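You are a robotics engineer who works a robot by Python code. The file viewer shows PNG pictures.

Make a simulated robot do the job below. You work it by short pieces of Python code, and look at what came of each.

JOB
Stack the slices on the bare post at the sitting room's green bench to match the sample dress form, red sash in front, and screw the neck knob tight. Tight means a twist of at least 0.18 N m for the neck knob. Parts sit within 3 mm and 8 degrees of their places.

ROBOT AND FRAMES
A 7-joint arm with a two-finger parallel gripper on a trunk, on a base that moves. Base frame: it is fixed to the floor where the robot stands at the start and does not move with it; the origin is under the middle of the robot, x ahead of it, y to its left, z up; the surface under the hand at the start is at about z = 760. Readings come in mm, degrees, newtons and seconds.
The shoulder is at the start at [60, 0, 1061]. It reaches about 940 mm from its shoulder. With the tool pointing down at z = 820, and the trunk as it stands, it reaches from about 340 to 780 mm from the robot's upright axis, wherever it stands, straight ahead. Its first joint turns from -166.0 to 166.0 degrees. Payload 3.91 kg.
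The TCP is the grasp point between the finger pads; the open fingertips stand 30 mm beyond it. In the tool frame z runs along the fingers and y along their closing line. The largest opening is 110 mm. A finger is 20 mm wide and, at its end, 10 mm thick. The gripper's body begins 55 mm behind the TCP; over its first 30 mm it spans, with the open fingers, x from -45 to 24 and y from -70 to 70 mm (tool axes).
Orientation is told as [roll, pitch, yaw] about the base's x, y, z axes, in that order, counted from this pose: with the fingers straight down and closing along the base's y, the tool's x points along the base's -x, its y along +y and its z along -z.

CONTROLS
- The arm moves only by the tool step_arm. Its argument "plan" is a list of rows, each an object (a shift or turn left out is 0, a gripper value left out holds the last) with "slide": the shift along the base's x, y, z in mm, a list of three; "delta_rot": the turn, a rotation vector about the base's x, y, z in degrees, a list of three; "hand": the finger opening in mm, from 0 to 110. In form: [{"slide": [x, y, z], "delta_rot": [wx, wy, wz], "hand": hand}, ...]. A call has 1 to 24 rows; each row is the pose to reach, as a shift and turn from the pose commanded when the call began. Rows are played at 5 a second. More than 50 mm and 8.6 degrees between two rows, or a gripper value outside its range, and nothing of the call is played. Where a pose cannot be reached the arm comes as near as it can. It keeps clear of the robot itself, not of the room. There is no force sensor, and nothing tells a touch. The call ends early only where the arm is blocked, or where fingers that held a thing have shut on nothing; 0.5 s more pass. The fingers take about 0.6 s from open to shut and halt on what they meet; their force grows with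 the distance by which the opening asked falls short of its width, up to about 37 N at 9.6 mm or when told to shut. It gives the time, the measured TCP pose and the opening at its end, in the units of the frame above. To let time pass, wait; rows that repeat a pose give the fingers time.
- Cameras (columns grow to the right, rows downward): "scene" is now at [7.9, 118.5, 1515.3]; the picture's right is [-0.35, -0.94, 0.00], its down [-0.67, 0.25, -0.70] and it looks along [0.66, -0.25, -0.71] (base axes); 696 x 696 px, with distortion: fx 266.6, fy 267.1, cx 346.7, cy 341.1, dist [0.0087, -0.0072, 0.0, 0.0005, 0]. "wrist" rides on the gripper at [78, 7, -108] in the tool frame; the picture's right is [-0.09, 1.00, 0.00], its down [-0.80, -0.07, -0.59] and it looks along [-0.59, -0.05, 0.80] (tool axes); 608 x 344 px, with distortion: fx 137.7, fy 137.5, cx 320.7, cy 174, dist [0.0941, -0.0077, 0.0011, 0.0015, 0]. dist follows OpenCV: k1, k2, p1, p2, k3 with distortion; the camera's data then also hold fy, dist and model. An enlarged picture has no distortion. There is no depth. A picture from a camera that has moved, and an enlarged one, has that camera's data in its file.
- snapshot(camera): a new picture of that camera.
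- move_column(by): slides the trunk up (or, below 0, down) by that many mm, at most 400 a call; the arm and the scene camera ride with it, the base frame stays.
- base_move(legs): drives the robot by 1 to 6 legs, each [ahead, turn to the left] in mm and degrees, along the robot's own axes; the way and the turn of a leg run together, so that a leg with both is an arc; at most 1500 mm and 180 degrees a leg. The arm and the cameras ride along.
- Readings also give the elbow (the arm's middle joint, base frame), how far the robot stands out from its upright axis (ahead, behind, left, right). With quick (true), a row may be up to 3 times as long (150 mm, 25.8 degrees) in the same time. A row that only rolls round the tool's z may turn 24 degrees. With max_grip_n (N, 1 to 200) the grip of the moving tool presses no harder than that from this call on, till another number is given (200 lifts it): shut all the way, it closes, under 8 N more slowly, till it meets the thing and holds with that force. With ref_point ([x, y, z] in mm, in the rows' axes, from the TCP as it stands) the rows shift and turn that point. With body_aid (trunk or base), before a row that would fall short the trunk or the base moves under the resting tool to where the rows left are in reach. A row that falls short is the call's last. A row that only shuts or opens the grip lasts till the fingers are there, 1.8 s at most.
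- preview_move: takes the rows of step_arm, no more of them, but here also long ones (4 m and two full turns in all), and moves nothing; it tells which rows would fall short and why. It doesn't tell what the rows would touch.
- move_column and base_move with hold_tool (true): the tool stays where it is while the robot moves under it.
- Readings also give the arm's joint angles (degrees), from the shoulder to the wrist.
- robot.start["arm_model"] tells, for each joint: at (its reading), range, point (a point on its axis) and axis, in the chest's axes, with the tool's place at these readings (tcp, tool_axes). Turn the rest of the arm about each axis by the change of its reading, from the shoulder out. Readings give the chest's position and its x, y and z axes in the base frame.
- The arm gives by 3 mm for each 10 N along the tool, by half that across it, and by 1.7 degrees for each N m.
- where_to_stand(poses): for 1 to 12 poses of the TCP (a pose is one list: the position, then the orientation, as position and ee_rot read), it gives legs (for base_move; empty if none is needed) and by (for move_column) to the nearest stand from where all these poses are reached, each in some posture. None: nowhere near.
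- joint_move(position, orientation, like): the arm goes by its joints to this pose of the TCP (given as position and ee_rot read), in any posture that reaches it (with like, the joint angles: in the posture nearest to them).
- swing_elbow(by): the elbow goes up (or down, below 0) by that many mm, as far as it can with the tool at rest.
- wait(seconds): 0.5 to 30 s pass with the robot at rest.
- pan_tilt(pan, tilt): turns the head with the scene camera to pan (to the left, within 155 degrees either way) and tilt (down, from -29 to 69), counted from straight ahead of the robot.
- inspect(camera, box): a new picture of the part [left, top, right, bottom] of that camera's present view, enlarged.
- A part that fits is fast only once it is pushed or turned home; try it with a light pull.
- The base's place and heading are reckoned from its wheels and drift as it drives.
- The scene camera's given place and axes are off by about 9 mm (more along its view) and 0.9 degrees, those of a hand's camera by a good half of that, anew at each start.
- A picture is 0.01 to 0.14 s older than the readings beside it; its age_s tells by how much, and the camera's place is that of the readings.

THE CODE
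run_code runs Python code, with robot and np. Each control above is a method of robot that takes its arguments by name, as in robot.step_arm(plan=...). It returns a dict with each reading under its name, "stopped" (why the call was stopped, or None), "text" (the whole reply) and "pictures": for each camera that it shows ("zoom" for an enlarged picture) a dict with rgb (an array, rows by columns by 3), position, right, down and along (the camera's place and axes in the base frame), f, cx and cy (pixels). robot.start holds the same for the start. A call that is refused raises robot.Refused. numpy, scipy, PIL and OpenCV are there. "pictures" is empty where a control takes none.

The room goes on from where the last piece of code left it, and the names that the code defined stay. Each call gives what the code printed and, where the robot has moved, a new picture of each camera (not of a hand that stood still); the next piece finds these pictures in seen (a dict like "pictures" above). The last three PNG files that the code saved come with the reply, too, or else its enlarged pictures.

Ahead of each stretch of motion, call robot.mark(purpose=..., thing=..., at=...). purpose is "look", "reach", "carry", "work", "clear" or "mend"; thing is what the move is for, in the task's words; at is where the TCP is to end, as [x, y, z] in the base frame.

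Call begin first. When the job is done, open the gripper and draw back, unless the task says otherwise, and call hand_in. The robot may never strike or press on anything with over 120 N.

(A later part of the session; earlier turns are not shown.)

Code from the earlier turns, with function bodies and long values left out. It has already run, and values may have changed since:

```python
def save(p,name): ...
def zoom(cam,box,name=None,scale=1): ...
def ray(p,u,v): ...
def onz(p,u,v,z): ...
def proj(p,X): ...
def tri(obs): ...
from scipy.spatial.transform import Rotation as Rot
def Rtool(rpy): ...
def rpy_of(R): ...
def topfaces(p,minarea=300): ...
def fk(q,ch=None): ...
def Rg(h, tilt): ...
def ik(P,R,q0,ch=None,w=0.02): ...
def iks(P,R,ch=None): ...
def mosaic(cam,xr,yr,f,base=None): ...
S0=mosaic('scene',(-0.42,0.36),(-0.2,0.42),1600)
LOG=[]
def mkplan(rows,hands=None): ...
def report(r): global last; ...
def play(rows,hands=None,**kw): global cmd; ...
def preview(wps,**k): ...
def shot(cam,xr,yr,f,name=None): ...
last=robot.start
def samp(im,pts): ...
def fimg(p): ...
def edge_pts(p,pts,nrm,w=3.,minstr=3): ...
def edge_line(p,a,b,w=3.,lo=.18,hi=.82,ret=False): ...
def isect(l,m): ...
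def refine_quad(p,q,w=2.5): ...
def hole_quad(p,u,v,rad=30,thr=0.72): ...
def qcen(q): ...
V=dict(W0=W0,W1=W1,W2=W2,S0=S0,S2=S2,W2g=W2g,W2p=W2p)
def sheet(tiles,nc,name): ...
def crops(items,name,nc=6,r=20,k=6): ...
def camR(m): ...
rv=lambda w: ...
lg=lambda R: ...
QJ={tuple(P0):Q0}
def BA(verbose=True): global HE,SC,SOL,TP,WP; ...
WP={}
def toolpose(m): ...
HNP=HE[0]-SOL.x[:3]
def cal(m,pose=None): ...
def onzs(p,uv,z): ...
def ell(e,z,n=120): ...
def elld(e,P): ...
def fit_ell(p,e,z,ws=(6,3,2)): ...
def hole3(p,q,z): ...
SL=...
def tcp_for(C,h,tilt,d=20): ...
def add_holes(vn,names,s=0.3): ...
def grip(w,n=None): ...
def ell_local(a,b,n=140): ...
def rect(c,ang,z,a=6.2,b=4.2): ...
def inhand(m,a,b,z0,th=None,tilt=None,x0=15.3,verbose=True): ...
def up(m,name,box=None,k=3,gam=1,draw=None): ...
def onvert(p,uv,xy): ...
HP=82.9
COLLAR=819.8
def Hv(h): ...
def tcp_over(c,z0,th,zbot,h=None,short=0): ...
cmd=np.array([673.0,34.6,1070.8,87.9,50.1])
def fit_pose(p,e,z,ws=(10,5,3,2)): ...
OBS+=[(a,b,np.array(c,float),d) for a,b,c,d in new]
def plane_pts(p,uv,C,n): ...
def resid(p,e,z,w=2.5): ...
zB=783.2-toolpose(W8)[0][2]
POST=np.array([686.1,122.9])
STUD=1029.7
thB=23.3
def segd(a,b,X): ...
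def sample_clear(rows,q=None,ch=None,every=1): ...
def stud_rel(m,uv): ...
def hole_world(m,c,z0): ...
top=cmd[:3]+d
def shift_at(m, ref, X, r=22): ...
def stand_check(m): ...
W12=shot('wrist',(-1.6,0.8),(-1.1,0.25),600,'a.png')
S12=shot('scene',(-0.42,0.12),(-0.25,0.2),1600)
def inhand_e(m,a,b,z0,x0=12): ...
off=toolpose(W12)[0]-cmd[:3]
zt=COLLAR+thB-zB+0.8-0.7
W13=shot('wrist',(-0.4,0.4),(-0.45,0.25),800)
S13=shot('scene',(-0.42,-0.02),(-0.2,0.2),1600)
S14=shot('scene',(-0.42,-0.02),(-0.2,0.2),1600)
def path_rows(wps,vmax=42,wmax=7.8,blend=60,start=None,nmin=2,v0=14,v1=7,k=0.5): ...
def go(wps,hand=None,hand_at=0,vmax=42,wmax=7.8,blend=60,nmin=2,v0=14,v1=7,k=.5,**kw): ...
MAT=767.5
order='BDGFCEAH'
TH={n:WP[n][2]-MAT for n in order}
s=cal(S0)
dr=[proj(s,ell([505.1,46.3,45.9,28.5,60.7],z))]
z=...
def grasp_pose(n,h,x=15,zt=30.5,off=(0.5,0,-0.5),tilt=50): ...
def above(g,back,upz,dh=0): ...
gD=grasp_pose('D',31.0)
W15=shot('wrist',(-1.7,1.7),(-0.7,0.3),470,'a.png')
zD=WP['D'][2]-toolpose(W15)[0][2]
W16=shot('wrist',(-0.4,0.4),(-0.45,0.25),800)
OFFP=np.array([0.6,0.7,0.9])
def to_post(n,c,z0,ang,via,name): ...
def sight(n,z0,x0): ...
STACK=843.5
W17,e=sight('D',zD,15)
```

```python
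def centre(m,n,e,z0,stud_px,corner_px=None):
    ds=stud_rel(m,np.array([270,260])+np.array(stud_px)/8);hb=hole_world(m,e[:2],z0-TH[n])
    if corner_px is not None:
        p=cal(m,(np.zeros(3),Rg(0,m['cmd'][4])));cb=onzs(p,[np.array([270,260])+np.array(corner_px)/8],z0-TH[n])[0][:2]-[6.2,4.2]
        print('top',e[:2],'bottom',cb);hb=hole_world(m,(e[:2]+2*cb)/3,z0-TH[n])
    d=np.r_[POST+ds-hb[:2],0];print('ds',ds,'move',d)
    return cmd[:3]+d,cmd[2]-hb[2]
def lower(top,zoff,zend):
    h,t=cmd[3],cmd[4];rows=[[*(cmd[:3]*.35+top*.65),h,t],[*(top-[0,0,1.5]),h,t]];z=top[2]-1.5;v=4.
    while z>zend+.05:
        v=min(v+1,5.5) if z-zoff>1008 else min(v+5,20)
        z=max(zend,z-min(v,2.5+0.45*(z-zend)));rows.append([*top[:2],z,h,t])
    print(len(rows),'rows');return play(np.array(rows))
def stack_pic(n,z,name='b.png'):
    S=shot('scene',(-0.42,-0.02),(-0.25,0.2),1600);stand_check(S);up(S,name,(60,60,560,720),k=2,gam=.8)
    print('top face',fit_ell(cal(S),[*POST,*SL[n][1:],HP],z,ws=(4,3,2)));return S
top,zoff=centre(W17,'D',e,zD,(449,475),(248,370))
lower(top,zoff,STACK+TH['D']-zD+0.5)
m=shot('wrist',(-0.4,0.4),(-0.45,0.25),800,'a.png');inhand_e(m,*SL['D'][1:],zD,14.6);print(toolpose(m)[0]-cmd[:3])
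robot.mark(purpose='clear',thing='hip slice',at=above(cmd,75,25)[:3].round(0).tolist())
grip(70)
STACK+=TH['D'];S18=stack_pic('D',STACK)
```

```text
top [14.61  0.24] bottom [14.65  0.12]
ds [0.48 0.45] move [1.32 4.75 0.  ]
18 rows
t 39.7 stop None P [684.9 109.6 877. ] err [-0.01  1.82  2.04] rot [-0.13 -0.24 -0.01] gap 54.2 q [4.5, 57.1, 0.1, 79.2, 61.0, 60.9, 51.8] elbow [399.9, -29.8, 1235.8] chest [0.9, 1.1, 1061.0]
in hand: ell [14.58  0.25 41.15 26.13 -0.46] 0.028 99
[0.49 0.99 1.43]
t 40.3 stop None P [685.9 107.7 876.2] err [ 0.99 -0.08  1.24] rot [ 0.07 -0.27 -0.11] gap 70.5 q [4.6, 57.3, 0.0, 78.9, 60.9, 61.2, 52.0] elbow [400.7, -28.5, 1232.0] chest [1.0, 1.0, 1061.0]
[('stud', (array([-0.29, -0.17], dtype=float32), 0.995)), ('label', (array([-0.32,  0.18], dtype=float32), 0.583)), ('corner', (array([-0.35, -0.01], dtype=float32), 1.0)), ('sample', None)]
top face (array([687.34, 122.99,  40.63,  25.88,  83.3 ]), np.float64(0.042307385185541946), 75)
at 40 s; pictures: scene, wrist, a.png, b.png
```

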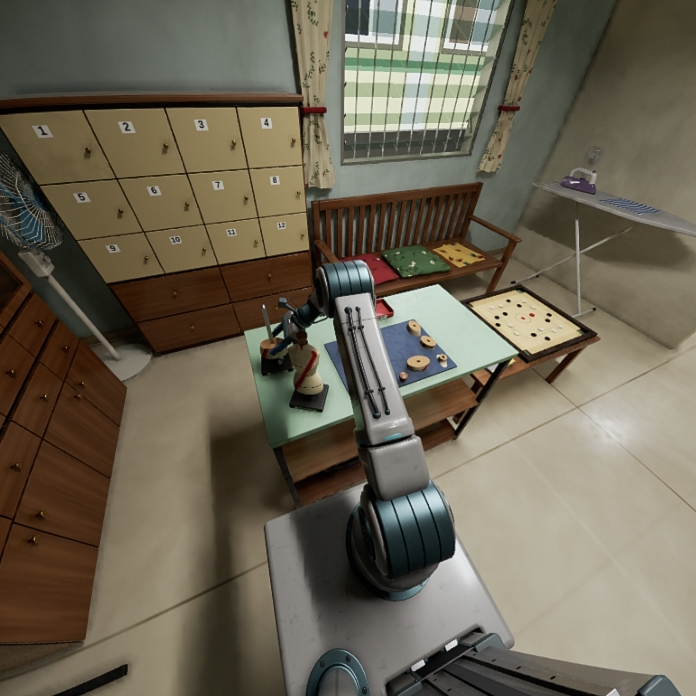

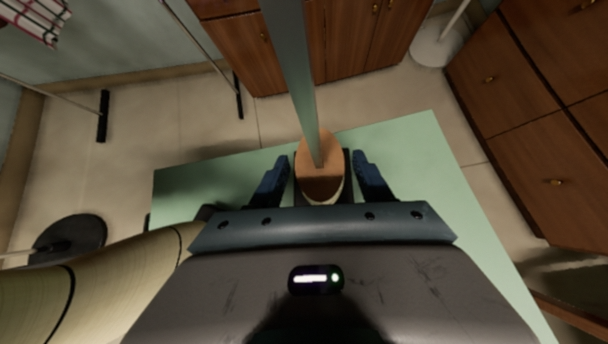

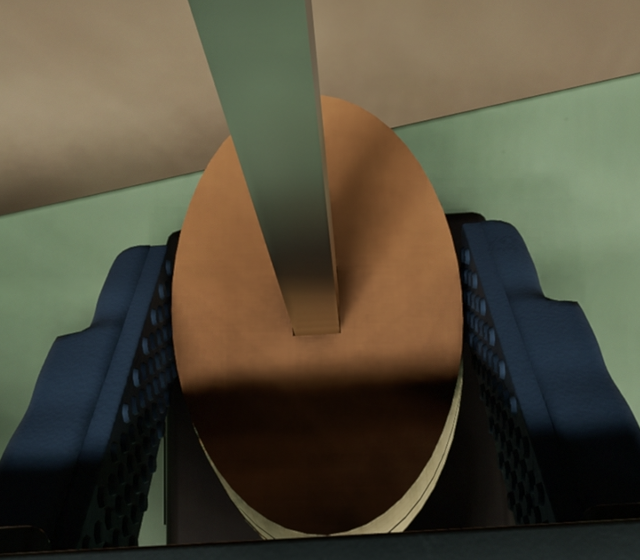

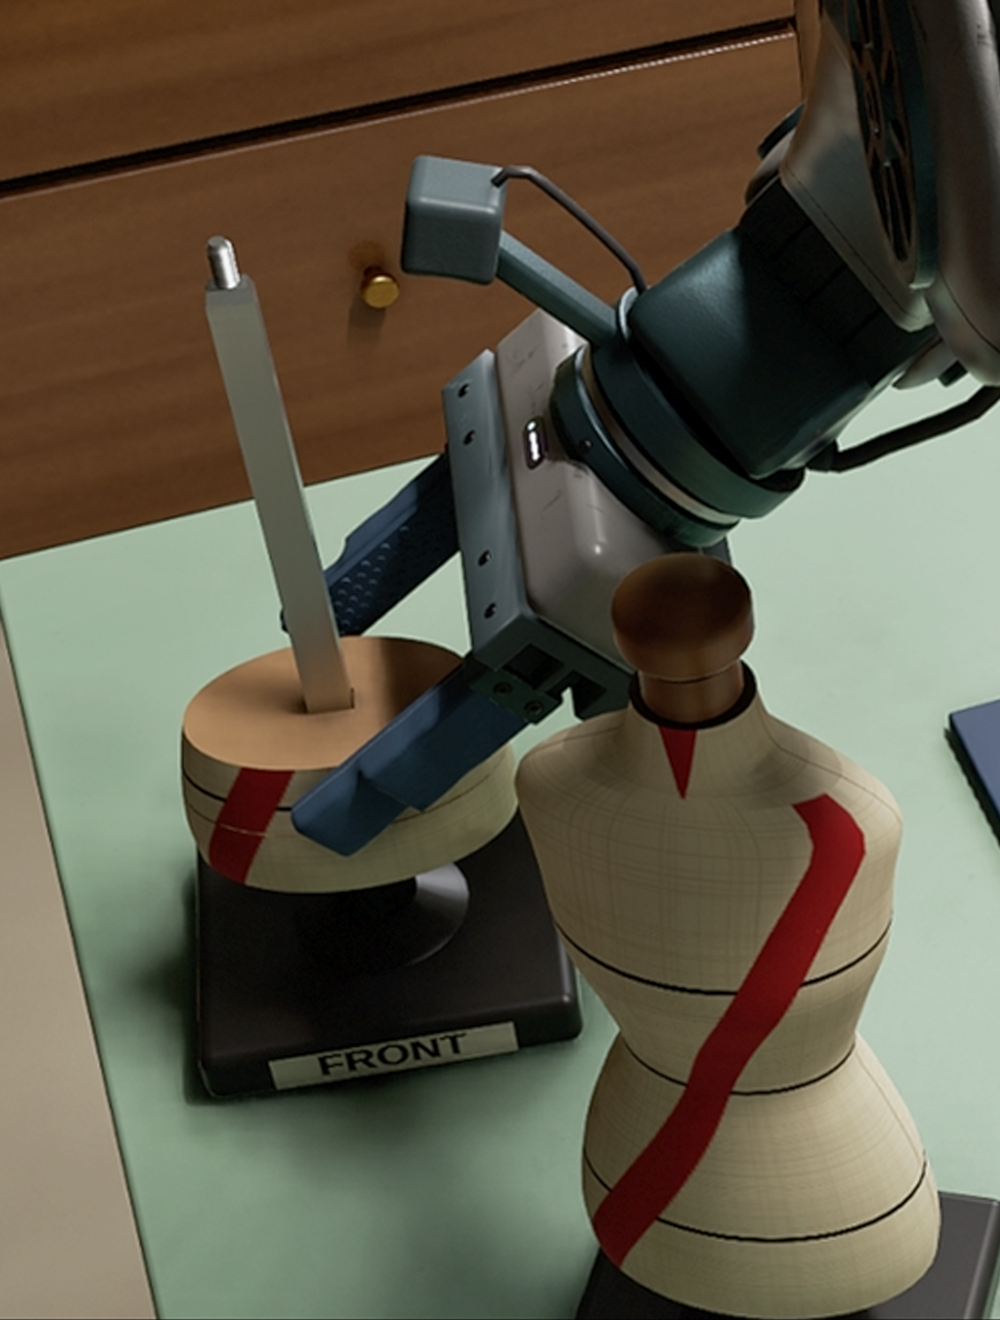

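```python
STACK=868.0
add_holes('W15','ACG');OBS.append(('W15','D',qcen(inhand(W15,40.9,26,zD,x0=15,verbose=False)[3]),.3))
OBS.append(('W15','m4',isect(edge_line(W15,(700,12),(1397,257)),edge_line(W15,(1397,257),(1380,330))),.6))
BA(False);print({n:WP[n].round(1).tolist() for n in list(order)+['ps','pb','m2']},SOL.x[:12])
print(fit_ell(cal(W15),[*WP['G'][:2],31.8,21.4,-2.5],WP['G'][2]))
gG=grasp_pose('G',-2.5,off=(1.5,-1,-0.3));print(gG)
q=np.array(last['joint angles'])
q=sample_clear(path_rows([above(cmd,75,25),[660,-150,895,55,50],above(gG,10,70),gG]),q,every=5)
qa=sample_clear([above(gG,0,90)],q)
HL=HP-180
for P in ((640,-280,1000),(660,-150,1060),(690,60,1078),(688,142,1067),(688,138,900)):
    q,e=ik(np.array(P),Rg(HL,50),np.array([0,55,-3,70,120,-70,110.]));print(P,q.round(0),round(e,1),fk(q)[2][3])
qb,_=ik(np.array([650,-250,1020.]),Rg(HL+10,50),np.array([10,55,-5,70,120,-70,110.]))
for s_ in np.linspace(0,1,9):
    q=qa+(qb-qa)*s_;P,R,_=fk(q);n=R@Rg(0,50).T;print(q.round(0),P,'slice tilt',np.degrees(np.arccos(n[2,2])).round(0),'h',np.degrees(np.arctan2(n[1,0],n[0,0])).round(0))
```

```text
W15 A [-0.01 -1.13] [ 649.44 -144.93] [12.3   8.33] 52.969140603147494
W15 C [ 1.08 -0.81] [ 548.53 -212.76] [12.36  8.32] 13.276570773573638
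W15 G [-0.89 -0.2 ] [ 678.07 -443.82] [12.35  8.32] -2.7590868620691538
{'B': [517.5, -135.1, 791.7], 'D': [629.9, -310.6, 791.5], 'G': [678.0, -443.8, 791.4], 'F': [582.7, -449.3, 791.4], 'C': [548.3, -212.6, 791.6], 'E': [501.9, -355.5, 793.5], 'A': [649.1, -145.1, 799.6], 'H': [492.9, -456.9, 789.4], 'ps': [686.2, 123.1, 1030.1], 'pb': [682.2, 118.7, 820.1], 'm2': [432.8, -79.3, 766.6]} [ 3.56 -0.39  2.02 -0.19 -0.35 -0.62 -2.65  2.45  1.04 -1.38 -0.02  0.22]
(array([ 678.03, -443.75,   32.08,   21.58,   -2.63]), np.float64(0.024129234564793947), 113)
[ 661.53 -442.11  798.3    -2.5    50.  ]
[683.  89. 881.  84.  50.] 0.0 [ 6. 57. -1. 79. 60. 63. 51.] [226. 125. 131.]
[ 664. -106.  896.   62.   50.] 0.0 [20. 52. -7. 86. 67. 63. 48.] [291. 238. 179.]
[ 656. -301.  881.   25.   50.] 0.0 [ 32.  54. -11.  86.  84.  51.  54.] [324. 325. 334.]
[ 658. -442.  821.   -2.   50.] 0.0 [ 37.  65. -13.  74.  98.  38.  61.] [314. 343. 437.]
[ 662. -442.  798.   -2.   50.] 0.0 [ 39.  68. -10.  72.  98.  37.  59.] [312. 343. 439.]
[ 662. -442.  888.   -2.   50.] 0.0 [ 36.  59. -14.  76.  91.  39.  69.] [328. 358. 437.]
(640, -280, 1000) [  9.  46.  -4.  78. 126. -64. 114.] 0.0 [ 357.19  -50.7  1296.59]
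(660, -150, 1060) [ -1.  43.  -1.  73. 130. -79. 115.] 0.0 [ 348.67    5.51 1312.24]
(690, 60, 1078) [ -17.   55.    3.   47.  133. -101.  117.] 0.0 [ 378.95  100.59 1247.61]
(688, 142, 1067) [ -24.   65.    4.   30.  132. -111.  116.] 0.0 [ 389.34  147.2  1189.87]
(688, 138, 900) [-23.  73.   5.  41. 135. -97. 130.] 0.0 [ 404.87  148.17 1137.47]
[ 36.  59. -14.  76.  91.  39.  69.] [ 661.43 -442.21  888.5 ] slice tilt 0.0 h -3.0
[ 33.  56. -12.  77.  95.  26.  75.] [ 686.63 -436.25  904.27] slice tilt 1.0 h -13.0
[ 30.  54. -10.  78.  98.  14.  80.] [ 703.85 -425.54  920.97] slice tilt 1.0 h -24.0
[ 26.  52.  -9.  78. 102.   2.  85.] [ 713.01 -409.6   937.75] slice tilt 0.0 h -35.0
[ 23.  50.  -7.  79. 106. -11.  91.] [ 714.29 -388.17  954.14] slice tilt 1.0 h -46.0
[ 19.  48.  -5.  80. 109. -23.  96.] [ 708.06 -361.2   970.08] slice tilt 1.0 h -57.0
[ 16.  46.  -4.  81. 113. -35. 101.] [ 694.84 -328.85  985.9 ] slice tilt 1.0 h -67.0
[ 12.  44.  -2.  82. 117. -48. 107.] [ 675.24 -291.56 1002.24] slice tilt 1.0 h -77.0
[  9.  41.  -1.  83. 120. -60. 112.] [ 650. -250. 1020.] slice tilt 0.0 h -87.0
at 40 s; pictures: none, as the robot has not moved
```

```python
print(HNP,HE[0]-SOL.x[:3],HE[0])
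HNP=HE[0]-SOL.x[:3];HNR=rv(SOL.x[3:6]).T@HE[1]
ws={tuple(m['P']):m for m in V.values() if m['cam']=='wrist'}
dc=np.array([TP[k][0]-(ws[k]['position']-TP[k][1]@HNP) for k in TP]);df=np.array([TP[k][0]-fk(QJ[k],ws[k]['chest'])[0] for k in TP]);dr=np.array([TP[k][0]-k for k in TP])
for d in (dc,df,dr): print(d.mean(0),d.std(0))
POST=WP['ps'][:2].copy();STUD=WP['ps'][2];MAT=767.7
TH={n:WP[n][2]-MAT for n in order};print({n:round(t,1) for n,t in TH.items()},sum(TH.values()))
def qrow(q):
    P,R,_=fk(q);z=R[:,2];n=R@Rg(0,50).T
    return [*P,np.degrees(np.arctan2(n[1,0],n[0,0])),50]
turn=[qrow(qa+(qb-qa)*s_) for s_ in np.linspace(0,1,9)]
rows=[above(cmd,75,25),[660,-150,895,55,50],above(gG,10,70),gG]+turn+[[675,-80,1078,HL,50],[688,100,1078,HL,50],[688,143,1068,HL,50],[688,138,1000,HL,50],[688,138,898,HL,50],[697,213,925,HL,50]]
r=robot.preview_move(plan=mkplan(np.array(rows)));print(r)
```

```text
[  78.5    6.5 -107.5] [  77.5     6.5  -108.06] [  81.06    6.11 -106.04]
[0.89 0.46 0.28] [0.8  0.67 0.38]
[-0.82 -0.51 -0.65] [0.25 0.31 0.35]
[-0.17 -0.11  0.13] [0.37 0.69 0.48]
{'B': np.float64(24.0), 'D': np.float64(23.8), 'G': np.float64(23.7), 'F': np.float64(23.7), 'C': np.float64(23.9), 'E': np.float64(25.8), 'A': np.float64(31.9), 'H': np.float64(21.7)} 198.47353921477338
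{'stopped': None, 'text': 'would fall short: row 14, 15, 16, 17, 18, 19 (row 14: joint 6 at its end (1 is at the shoulder); short by 79.0 mm and 154.0 degrees; no clear posture reaches the last pose from here; it does with the base 100.0 mm ahead and 0.0 to the left; it does with the tool turned by [-2.0, -19.0, 23.0] degrees about the base axes; with body_aid the robot looks for a place from which the rows are in reach)', 'would fall short': 'row 14, 15, 16, 17, 18, 19 (row 14: joint 6 at its end (1 is at the shoulder); short by 79.0 mm and 154.0 degrees; no clear posture reaches the last pose from here; it does with the base 100.0 mm ahead and 0.0 to the left; it does with the tool turned by [-2.0, -19.0, 23.0] degrees about the base axes; with body_aid the robot looks for a place from which the rows are in reach)', 'pictures': {}}
at 40 s; pictures: scene, wrist
```

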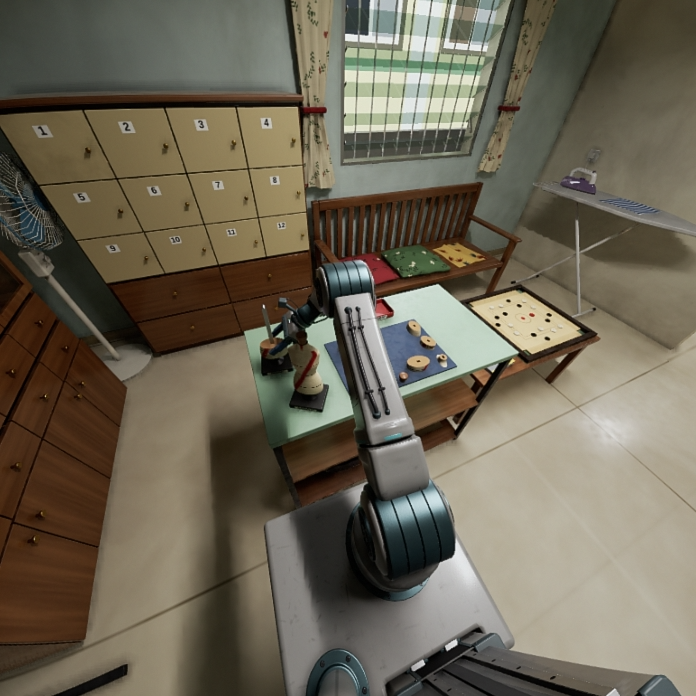

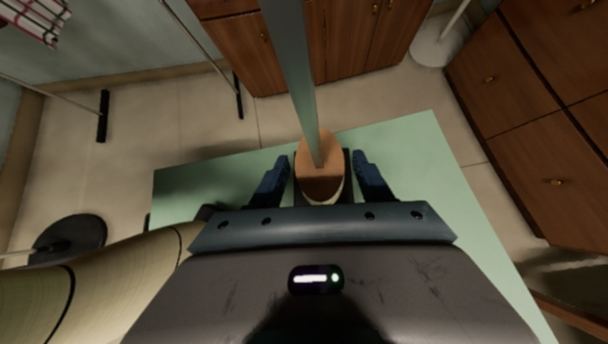

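```python
def toolpose(m):
    k=tuple(m['P'])
    if k in TP: return TP[k]
    q=[l[3] for l in LOG if tuple(l[1])==k][-1];pf,Rf,_=fk(q,m['chest'])
    Ps=[m['P']+[-.17,-.1,.1],pf+np.array([-.82,-.5,-.65])];Rs=[m['R'],Rf];w=[1,4]
    if m.get('cam')=='wrist': Rs.append(camR(m)@HNR.T)
    R=Rot.from_matrix(Rs).mean().as_matrix()
    if m.get('cam')=='wrist': Ps.append(m['position']-R@HNP+np.array([.9,.45,.3]));w.append(1)
    return np.average(Ps,0,w),R
def pv(rows):
    plan=[dict(slide=[float(x) for x in np.array(r[:3])-cmd[:3]],delta_rot=[0,0,float(r[3]-cmd[3])]) for r in rows]
    print(robot.preview_move(plan=plan)['text'])
rows=[above(cmd,75,25),[660,-150,895,55,50],above(gG,10,70),gG]+turn+[[675,-80,1078,HL,50],[688,100,1078,HL,50],[688,143,1068,HL,50],[688,138,1000,HL,50],[688,138,898,HL,50],[688,138,1078,HL,50]]
pv(rows);pv(rows[:16])
print(robot.where_to_stand(poses=[[688,143,1068,*rpy_of(Rg(HL,50))],[688,138,898,*rpy_of(Rg(HL,50))]])['text'])
```

```text
every row is in reach
every row is in reach
legs: [[0.0, 71.6], [237.2, 0.0], [0.0, -71.6]]
by: 0.0
at 40 s; pictures: scene, wrist
```

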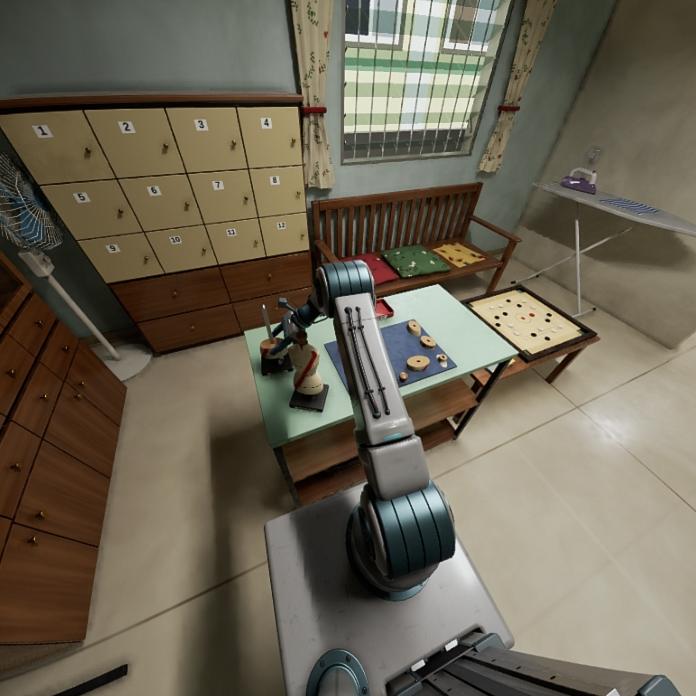

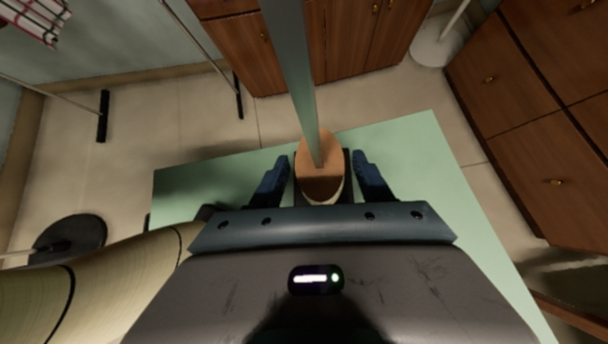

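```python
gG=grasp_pose('G',-2.6,x=13,zt=32,off=(1.5,-1,0),tilt=44);print(gG)
go([above(cmd,75,25)],v1=16)
robot.mark(purpose='reach',thing='upper-hip slice',at=gG[:3].round(0).tolist())
go([[660,-150,900,55,48],above(gG,8,70,4),gG],blend=[60,35])
W19=shot('wrist',(-1.7,1.2),(-0.7,0.3),520,'a.png');V['W19']=W19
print(toolpose(W19)[0]-cmd[:3]);zG=WP['G'][2]-toolpose(W19)[0][2];print(zG);inhand(W19,32,21.5,zG,x0=13);
```

```text
[ 663.53 -442.17  799.7    -2.6    44.  ]
t 41.5 stop None P [678.1  33.4 902.2] err [1.55 0.16 2.24] rot [ 0.07 -0.27 -0.11] gap 70.5 q [10.4, 55.0, -1.9, 78.7, 57.6, 67.5, 50.8] elbow [386.4, -60.8, 1248.0] chest [1.0, 0.8, 1061.0]
t 45.2 stop None P [ 663.3 -440.6  799.8] err [-0.23  1.57  0.1 ] rot [-0.29  0.01  0.12] gap 70.5 q [35.0, 67.8, -15.1, 69.7, 89.3, 36.2, 71.5] elbow [354.4, -220.3, 1169.3] chest [0.9, 0.8, 1061.2]
[-1.07  1.4   1.  ]
-9.309226819302467
in hand: ell [15.6  -1.66 32.11 21.68 -0.65] 0.025 113 hole [15.56 -1.6 ] [12.42  8.34] -0.36
at 45 s; pictures: scene, wrist, a.png
```

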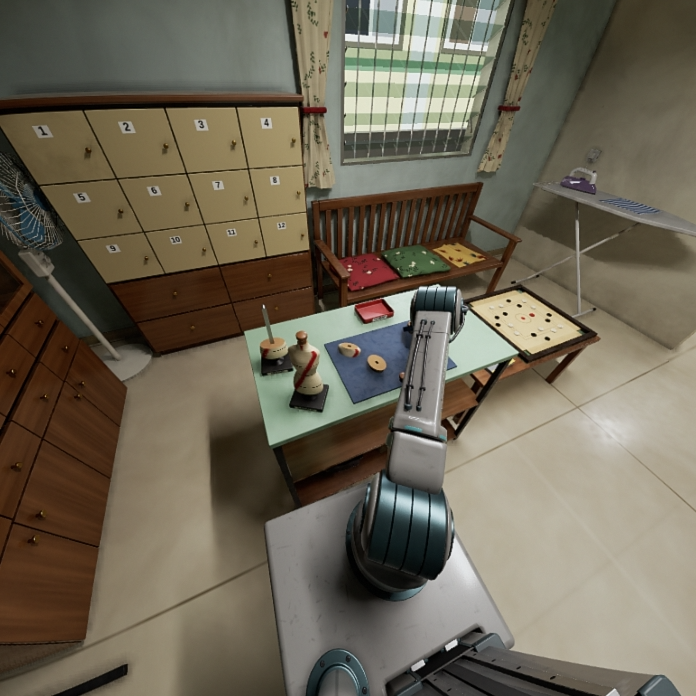

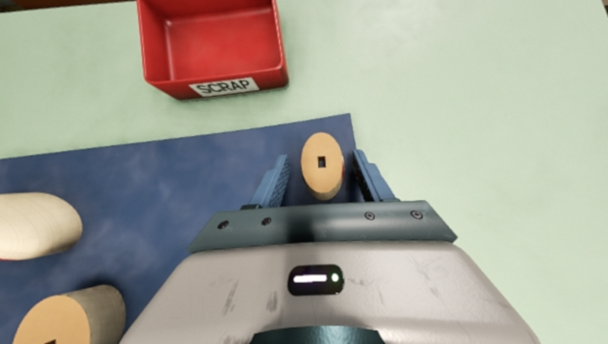

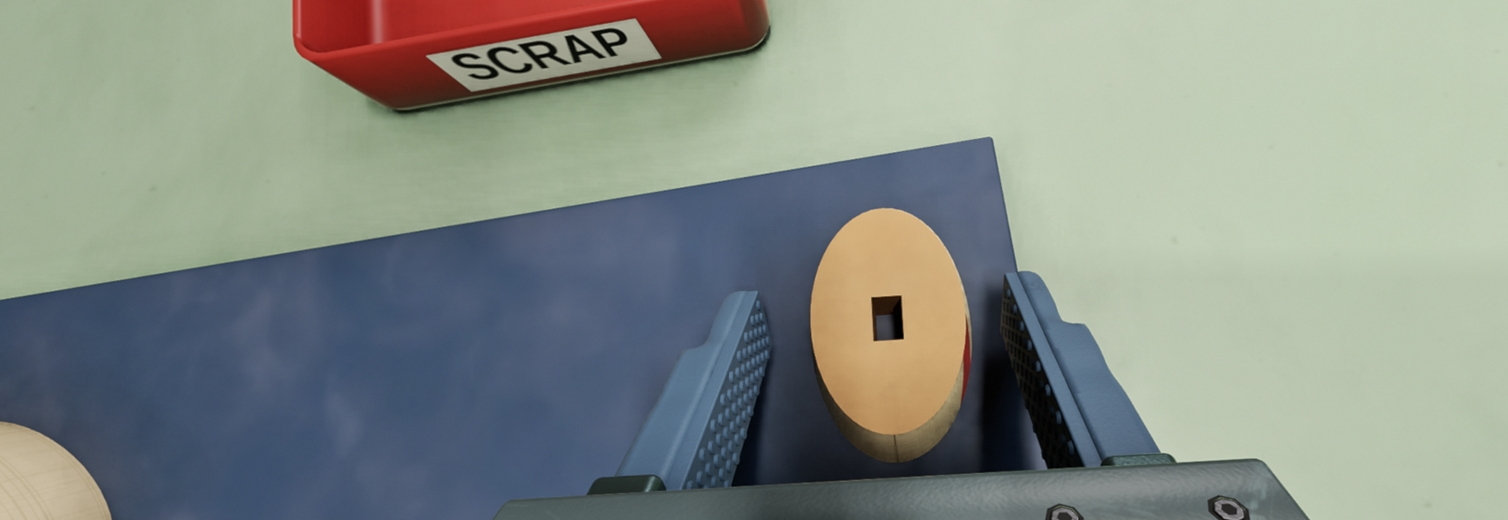

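```python
g=cmd.copy();g[:3]+=Hv(g[3])*2.4+Hv(g[3]+90)*-1.6+[0,0,-1];g[3]-=0.4
play(np.array([g]));grip(0)
W20=shot('wrist',(-0.4,0.4),(-0.45,0.25),800,'a.png');V['W20']=W20
zG=WP['G'][2]-toolpose(W20)[0][2];print(zG,toolpose(W20)[0]-cmd[:3])
e,c,ang,q=inhand(W20,32,21.5,zG,TH['G'],x0=13)
hG=HL+0.2-e[4]
def qrow(q,t=44):
    P,R,_=fk(q);n=R@Rg(0,t).T
    return [*P,np.degrees(np.arctan2(n[1,0],n[0,0])),t],np.degrees(np.arccos(n[2,2]))
qa=sample_clear([above(cmd,0,70)])
qb,_=ik(np.array([650,-250,980.]),Rg(HL+10,44),np.array([10,48,-5,80,115,-60,105.]))
turn=[]
for s_ in np.linspace(0,1,9):
    q=qa+(qb-qa)*s_;r,t=qrow(q);turn.append(r);print(q.round(0),np.round(r),round(t,1))
gp=np.r_[tcp_over(e[:2],zG,TH['G'],STUD+8,hG,short=3.5),hG,44];print(gp)
wps=turn+[[678,-20,1082,hG,44],[*(gp[:3]+[-3,-30,10]),hG,44],gp]
rows=path_rows(wps,38,7.8,blend=50,v0=10);print(len(rows))
sample_clear(list(rows)+[[*gp[:2],z,hG,44] for z in (1000,950,900)],every=3)
pv(rows[:24]);pv(list(rows[::2])+[gp,[*gp[:2],900,hG,44]])
```

```text
t 45.9 stop None P [ 665.  -441.5  799.5] err [-0.86  2.38  0.8 ] rot [-0.29 -0.09  0.02] gap 70.5 q [34.9, 68.3, -15.2, 68.9, 89.2, 35.7, 72.4] elbow [353.3, -214.5, 1167.5] chest [0.9, 0.8, 1061.2]
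t 46.8 stop None P [ 665.3 -441.8  799.7] err [-0.56  2.08  1.  ] rot [-0.29 -0.09  0.02] gap 49.2 q [34.9, 68.4, -15.2, 68.7, 89.1, 35.8, 72.6] elbow [353.3, -214.5, 1167.5] chest [0.9, 0.8, 1061.2]
-7.732935758875215 [-0.2   1.39  0.42]
in hand: ell [12.37 -0.31 32.16 21.66 -0.  ] 0.021 117 hole [12.28 -0.29] [12.42  8.44] 0.26 bottom dx 0.15 pitch 0.4
[ 666. -444.  869.   -3.   44.] 0.0 [ 33.  62. -19.  71.  84.  39.  80.] [310. 341. 439.]
[ 33.  62. -19.  71.  84.  39.  80.] [ 666. -444.  869.   -3.   44.] 0.0
[ 30.  59. -16.  73.  89.  27.  84.] [ 694. -439.  889.  -14.   44.] 3.0
[ 28.  57. -14.  74.  94.  15.  88.] [ 713. -430.  908.  -25.   44.] 5.2
[ 25.  55. -11.  76.  99.   3.  92.] [ 722. -415.  925.  -36.   44.] 6.5
[ 22.  53.  -9.  77. 104.  -9.  95.] [ 722. -394.  939.  -47.   44.] 7.0
[ 19.  50.  -7.  79. 109. -20.  99.] [ 715. -367.  951.  -58.   44.] 6.6
[ 17.  48.  -4.  80. 114. -32. 103.] [ 700. -334.  960.  -68.   44.] 5.3
[ 14.  46.  -2.  82. 120. -44. 107.] [ 678. -295.  969.  -78.   44.] 3.1
[ 11.  44.   1.  83. 125. -56. 111.] [ 650. -250.  980.  -87.   44.] 0.0
[ 688.36  138.83 1069.55  -96.9    44.  ]
26
[ 666. -444.  813.   -3.   44.] 0.0 [ 35.  67. -16.  69.  88.  37.  75.] [300. 331. 438.]
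[ 696. -437.  892.  -15.   44.] 0.0 [ 27.  60. -22.  71.  83.  29.  95.] [291. 312. 407.]
[ 722. -409.  929.  -39.   44.] 0.0 [  8.  62. -43.  72.  73.  22. 140.] [220. 229. 347.]
[ 708. -353.  955.  -62.   44.] 13.7 [-15.  83. -87.  79.  90.  44. 172.] [ 81.  79. 279.]
[ 695. -326.  962.  -70.   44.] 32.2 [-21.  81. -86.  87.  90.  41. 172.] [107.  70. 249.]
[ 677. -295.  969.  -78.   44.] 50.7 [-26.  78. -85.  95.  90.  38. 172.] [145.  78. 217.]
[ 659. -263.  977.  -84.   44.] 67.2 [-32.  74. -82. 102.  90.  32. 172.] [189.  92. 187.]
[ 654. -228.  990.  -88.   44.] 81.1 [-37.  69. -80. 106.  90.  27. 172.] [232. 103. 162.]
[ 657. -193. 1005.  -90.   44.] 93.0 [-41.  63. -76. 109.  90.  19. 172.] [270. 108. 136.]
[ 661. -159. 1020.  -91.   44.] 0.0 [-15.  45. -28.  79. 151. -60. 101.] [289. 181. 188.]
[ 674.  -56. 1066.  -95.   44.] 0.0 [-21.  46. -25.  67. 153. -77. 106.] [289. 216. 168.]
[ 682.   56. 1081.  -97.   44.] 0.0 [-27.  52. -23.  52. 156. -92. 109.] [268. 245. 157.]
[ 688.  130. 1072.  -97.   44.] 0.0 [ -29.   61.  -22.   37.  158. -102.  111.] [235. 244. 174.]
[688. 139. 950. -97.  44.] 0.0 [-31.  67. -20.  45. 159. -91. 120.] [212. 205. 163.]
[688. 139. 900. -97.  44.] 0.0 [-30.  70. -18.  45. 159. -88. 123.] [194. 186. 166.]
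would fall short: row 10, 11, 12, 13, 14, 15, 16, 17, 18, 19, 20, 21, 22, 23, 24 (row 10: joint 7 at its end (1 is at the shoulder); short by 19.0 mm and 6.0 degrees; another posture of the arm reaches the last pose; with body_aid the robot looks for a place from which the rows are in reach)
would fall short: row 6, 7, 8, 9, 10, 11, 12, 13, 14, 15 (row 6: joint 7 at its end (1 is at the shoulder); short by 49.0 mm and 14.0 degrees; another posture of the arm reaches the last pose; with body_aid the robot looks for a place from which the rows are in reach)
at 47 s; pictures: scene, wrist, a.png
```

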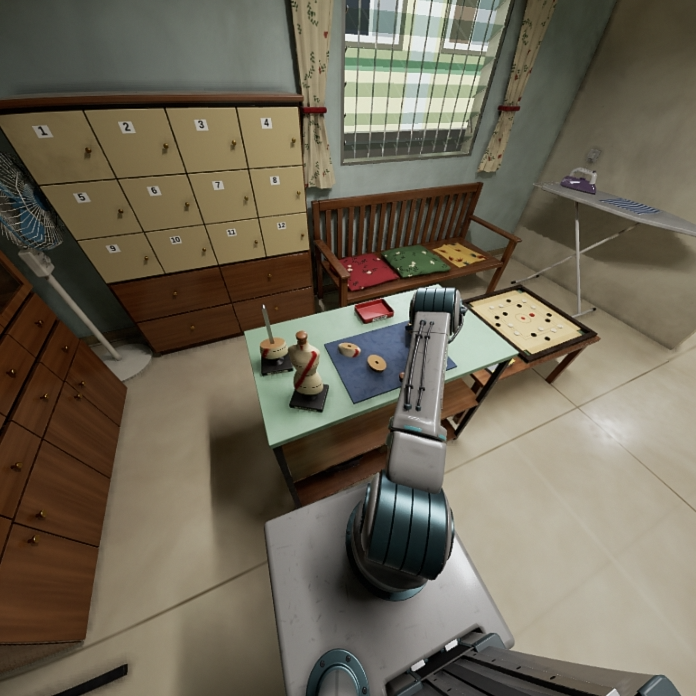

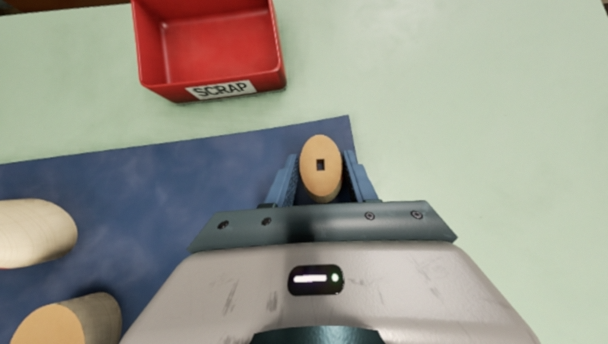

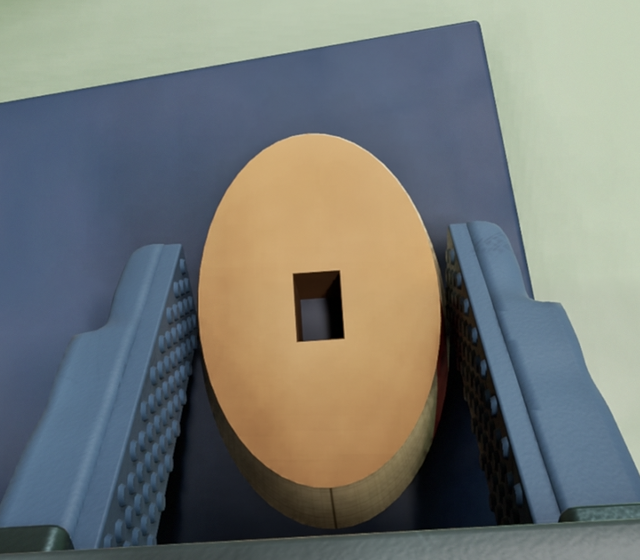

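```python
def jmove(row,like):
    global cmd
    r=robot.joint_move(position=[float(x) for x in row[:3]],orientation=[float(x) for x in rpy_of(Rg(row[3],row[4]))],like=[float(x) for x in like])
    cmd=np.array(row,float);report(r)
    if r['stopped']: print(r['text']);raise RuntimeError('stopped')
mid=np.array([668,-120,1070,-95,44.])
qb,er=ik(mid[:3],Rg(*mid[3:]),np.array([0,45,2,70,125,-70,110.]),w=np.array([.002,.002,.1,.002,.002,.002,.002]));print(qb,er)
for s_ in np.linspace(0,1,7):
    q=qa+(qb-qa)*s_;r,t=qrow(q);print(np.round(r),round(t,1),fk(q)[2][5].round(0))
sample_clear([mid,[684,100,1080,hG,44],gp,[*gp[:2],980,hG,44],[*gp[:2],900,hG,44]],qb)
robot.mark(purpose='carry',thing='upper-hip slice',at=[688,135,900])
go([above(cmd,0,90,-3)],v0=10,v1=18)
jmove(mid,qb)
m=shot('wrist',(-0.4,0.4),(-0.45,0.25),800,'a.png');e,c,ang,q=inhand(m,32,21.5,zG,TH['G'],x0=12.4);print(toolpose(m)[0]-cmd[:3])
pv([[684,100,1080,hG,44],gp,[*gp[:2],980,hG,44],[*gp[:2],900,hG,44]])
```

```text
[ -0.79  42.07   2.    70.72 134.04 -79.   111.47] 1.0608507887055252e-05
[ 666. -444.  869.   -3.   44.] 0.0 [ 524. -436. 1016.]
[ 726. -430.  916.  -19.   44.] 7.0 [ 578. -373. 1047.]
[ 759. -400.  962.  -35.   44.] 11.2 [ 623. -302. 1079.]
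[ 767. -354.  998.  -52.   44.] 12.6 [ 656. -225. 1112.]
[ 753. -291. 1025.  -68.   44.] 11.1 [ 677. -144. 1146.]
[ 719. -211. 1046.  -83.   44.] 6.9 [ 685.  -61. 1182.]
[ 668. -120. 1070.  -95.   44.] 0.0 [ 680.   22. 1217.]
[ 668. -120. 1070.  -95.   44.] 0.0 [ -1.  42.   2.  71. 134. -79. 111.] [303. 220. 199.]
[ 684.  100. 1080.  -97.   44.] 0.0 [ -19.   55.    4.   45.  138. -102.  118.] [240. 238. 165.]
[ 688.  139. 1070.  -97.   44.] 0.0 [ -22.   61.    4.   35.  138. -107.  117.] [214. 228. 177.]
[688. 139. 980. -97.  44.] 0.0 [-22.  64.   5.  44. 139. -98. 125.] [198. 195. 161.]
[688. 139. 900. -97.  44.] 0.0 [-22.  69.   5.  45. 139. -92. 130.] [168. 162. 166.]
t 48.1 stop None P [ 664.1 -443.1  889.4] err [-1.76  0.78  0.7 ] rot [-0.12  0.21  0.06] gap 49.2 q [31.9, 58.8, -19.0, 73.0, 82.1, 36.6, 84.2] elbow [346.7, -192.2, 1228.5] chest [0.9, 0.7, 1061.2]
Traceback (most recent call last):
  File "code39", line 14, in <module>
    jmove(mid,qb)
    ~~~~~^^^^^^^^
  File "code39", line 4, in jmove
    r=robot.joint_move(position=[float(x) for x in row[:3]],orientation=[float(x) for x in rpy_of(Rg(row[3],row[4]))],like=[float(x) for x in like])
Refused: it found no way there; nothing moved
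at 48 s; pictures: scene, wrist
```

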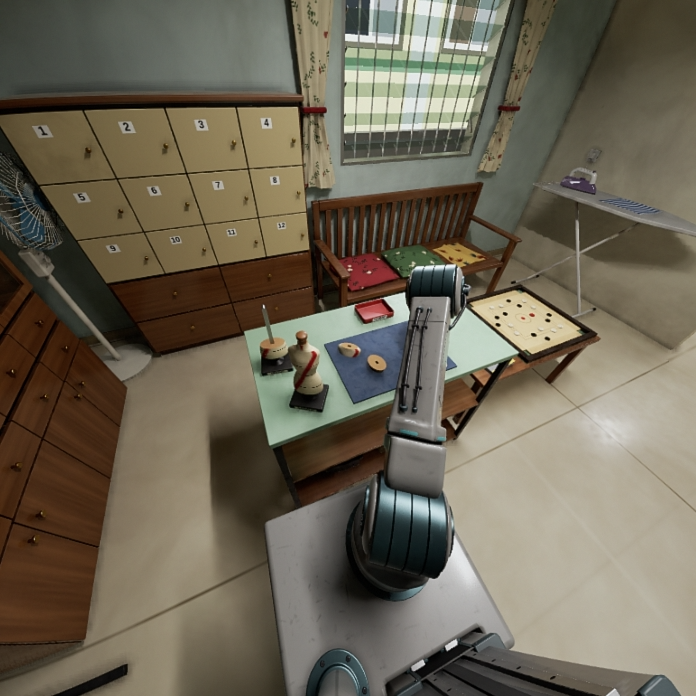

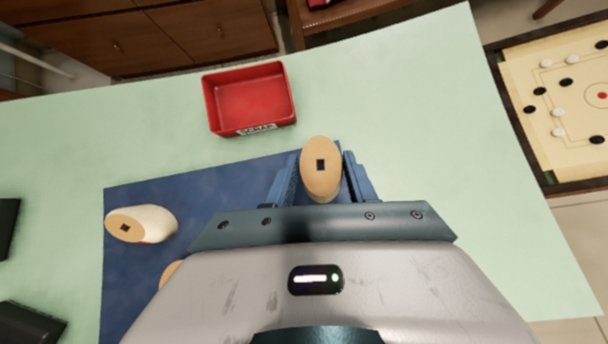

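```python
qa=np.array(last['joint angles'])
def zrow(q):
    P,R,_=fk(q);z=R[:,2]
    return np.array([*P,np.degrees(np.arctan2(z[1],z[0])),np.degrees(np.arccos(-z[2]))])
def pv(rows):
    rows=np.array(rows);idx=np.unique(np.linspace(0,len(rows)-1,min(24,len(rows))).round().astype(int))
    t=robot.preview_move(plan=mkplan(rows[idx]))['text'];return t[:170]
qb,_=ik(np.array([655,-240,1000.]),Rg(HL+10,46),np.array([10,48,-8,80,115,-60,105.]),w=np.array([.002,.002,.1,.002,.002,.002,.002]));print(qb)
N=13
base=np.array([zrow(qa+(qb-qa)*s_) for s_ in np.linspace(0,1,N+1)[1:]]);print(base.round(1))
tail=[[668,-120,1060,-95,44],[678,-20,1082,hG,44],[684,100,1080,hG,44],gp,[*gp[:2],980,hG,44],[*gp[:2],900,hG,44]]
for dt in (-9,-6,-3,0,3,6,9,12):
    r=base.copy();r[:,4]+=dt*np.sin(np.pi*np.arange(1,N+1)/N)
    print(dt,pv(list(r)+tail))
```

```text
[  3.99  43.19  -7.96  82.32 129.84 -55.49 107.75]
[[ 685.6 -438.5  902.9  -13.3   45.9]
 [ 701.4 -433.6  916.6  -19.9   48.1]
 [ 713.4 -426.9  929.7  -26.2   49.9]
 [ 721.7 -418.3  941.8  -32.1   51.4]
 [ 726.4 -407.8  952.7  -37.9   52.4]
 [ 727.6 -395.1  962.2  -43.6   52.9]
 [ 725.5 -380.   970.4  -49.2   52.9]
 [ 720.3 -362.6  977.1  -54.9   52.5]
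 [ 712.2 -342.8  982.8  -60.8   51.6]
 [ 701.5 -320.5  987.5  -66.8   50.4]
 [ 688.2 -295.9  991.6  -73.2   48.9]
 [ 672.7 -269.   995.7  -79.9   47.4]
 [ 655.  -240.  1000.   -87.1   46. ]]
-9 would fall short: row 9, 10, 11, 12, 13, 14, 15, 16, 17, 18, 19 (row 9: joint 7 at its end (1 is at the shoulder); short by 21.0 mm and 6.0 degrees; another posture of th
-6 would fall short: row 9, 10, 11, 12, 13, 14, 15, 16, 17, 18, 19 (row 9: joint 7 at its end (1 is at the shoulder); short by 18.0 mm and 5.0 degrees; another posture of th
-3 would fall short: row 9, 10, 11, 12, 13, 14, 15, 16, 17, 18, 19 (row 9: joint 7 at its end (1 is at the shoulder); short by 11.0 mm and 4.0 degrees; another posture of th
0 every row is in reach
3 every row is in reach
6 every row is in reach
9 every row is in reach
12 every row is in reach
at 48 s; pictures: scene, wrist
```

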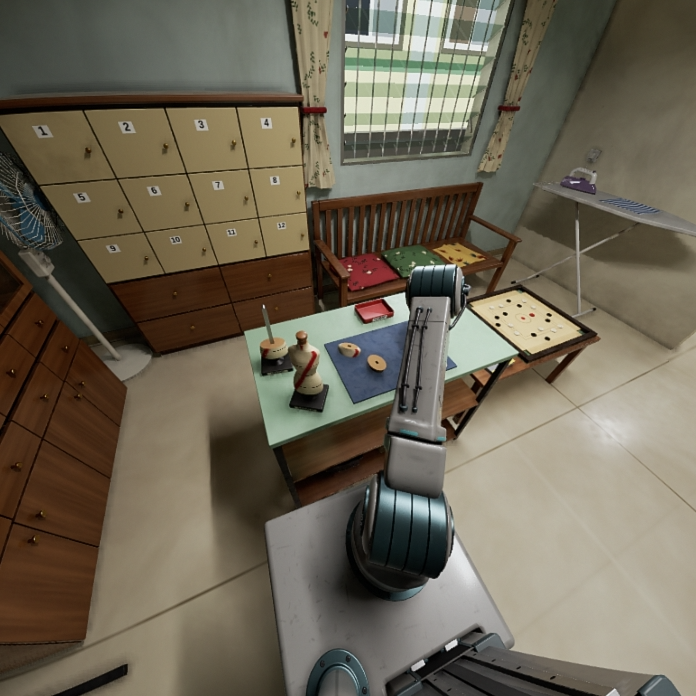

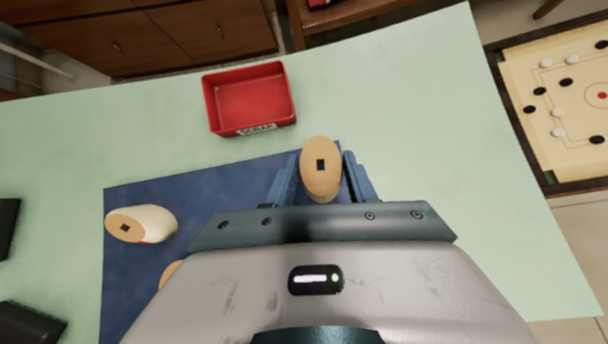

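```python
r=base.copy();r[:,4]+=2*np.sin(np.pi*np.arange(1,N+1)/N)
rows=np.vstack([r,[[648,-208,1012,-91,45],[653,-172,1032,-93,44.3],[661,-142,1050,-94.5,44],[666,-122,1060,-95,44]]])
t=pv(list(rows)+tail[1:]);print(t);assert t.startswith('every')
play(rows)
m=shot('wrist',(-0.4,0.4),(-0.45,0.25),800,'a.png');e,c,ang,q=inhand(m,32,21.5,zG,TH['G'],x0=12.4);print(toolpose(m)[0]-cmd[:3])
print(pv(tail[1:]));sample_clear(tail[1:]);
```

```text
every row is in reach
t 51.9 stop None P [ 665.2 -122.7 1061.2] err [-0.8 -0.7  1.2] rot [0.12 0.28 0.42] gap 49.2 q [-12.3, 43.1, -18.3, 72.0, 146.8, -72.5, 105.0] elbow [342.5, 48.4, 1311.2] chest [0.1, 0.5, 1060.1]
in hand: ell [12.41 -0.29 32.19 21.64  0.12] 0.021 117 hole [12.3  -0.31] [12.43  8.48] 0.35 bottom dx 0.15 pitch 0.4
[-1.64 -0.57  1.71]
every row is in reach
[ 678.  -20. 1082.  -97.   44.] 0.0 [-19.  47. -17.  61. 150. -86. 109.] [281. 231. 164.]
[ 684.  100. 1080.  -97.   44.] 0.0 [-26.  56. -15.  44. 152. -99. 112.] [249. 246. 165.]
[ 688.  139. 1070.  -97.   44.] 0.0 [ -27.   62.  -14.   34.  153. -105.  113.] [223. 237. 177.]
[688. 139. 980. -97.  44.] 0.0 [-28.  64. -14.  43. 154. -95. 120.] [214. 210. 161.]
[688. 139. 900. -97.  44.] 0.0 [-28.  70. -12.  45. 153. -89. 124.] [187. 180. 166.]
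at 52 s; pictures: scene, wrist, a.png
```

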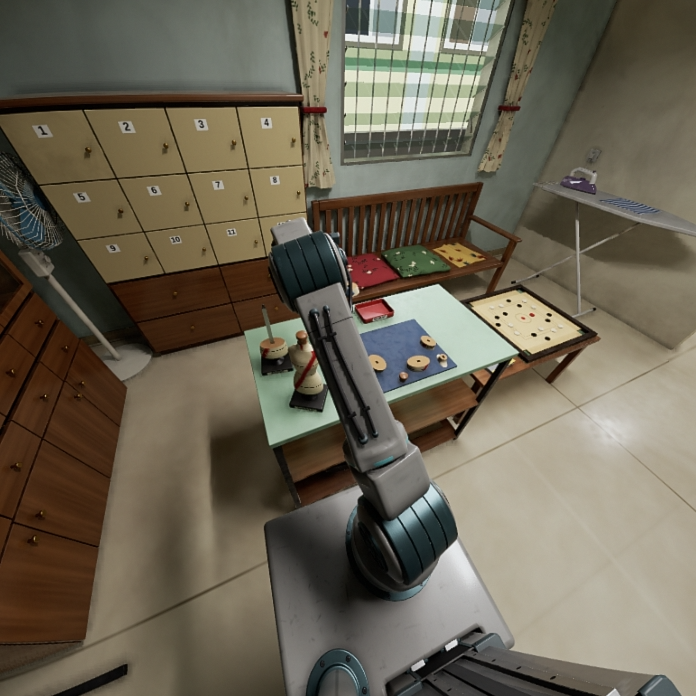

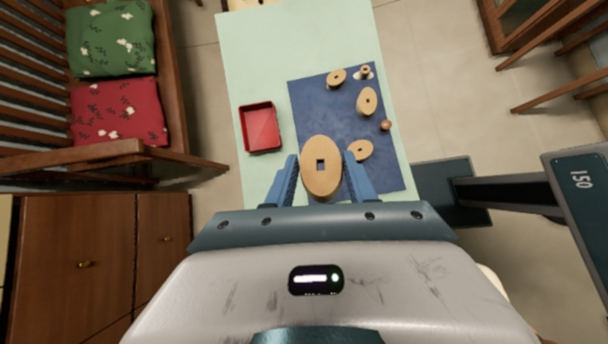

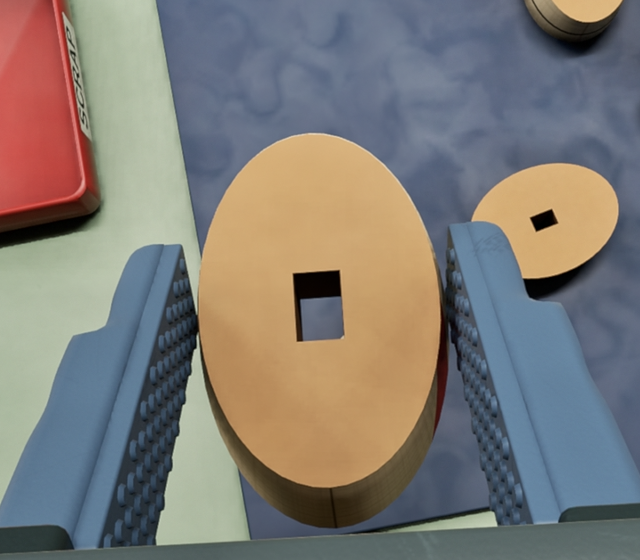

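```python
hG=HL-0.2
gp=np.r_[tcp_over(e[:2],zG,TH['G'],STUD+8,hG,short=3.5)-[-1.3,-0.3,1.2],hG,44];print(gp)
go([[678,-20,1084,hG,44],[*(gp[:3]+[-3,-28,12]),hG,44],gp],blend=[50,14],vmax=38)
W21,e=sight('G',zG,12.4);V['W21']=W21
```

```text
[ 689.76  139.16 1068.35  -97.3    44.  ]
t 54.4 stop None P [ 688.7  138.8 1069.6] err [-1.06 -0.36  1.25] rot [0.12 0.13 0.06] gap 49.2 q [-25.9, 62.2, -8.9, 32.3, 148.5, -106.1, 113.8] elbow [382.2, 151.8, 1207.8] chest [0.2, 0.0, 1062.0]
in hand: ell [12.28 -0.26 32.06 21.61  0.29] 0.017 114 hole [12.33 -0.31] [12.41  8.47] 0.33 bottom dx 0.14 pitch 0.3
off [-1.71  0.19  1.44]
hole bottom [ 686.18  127.26 1038.35] stud px in c.png [416.41 439.44]
at 54 s; pictures: scene, wrist, a.png, c.png, b.png
```

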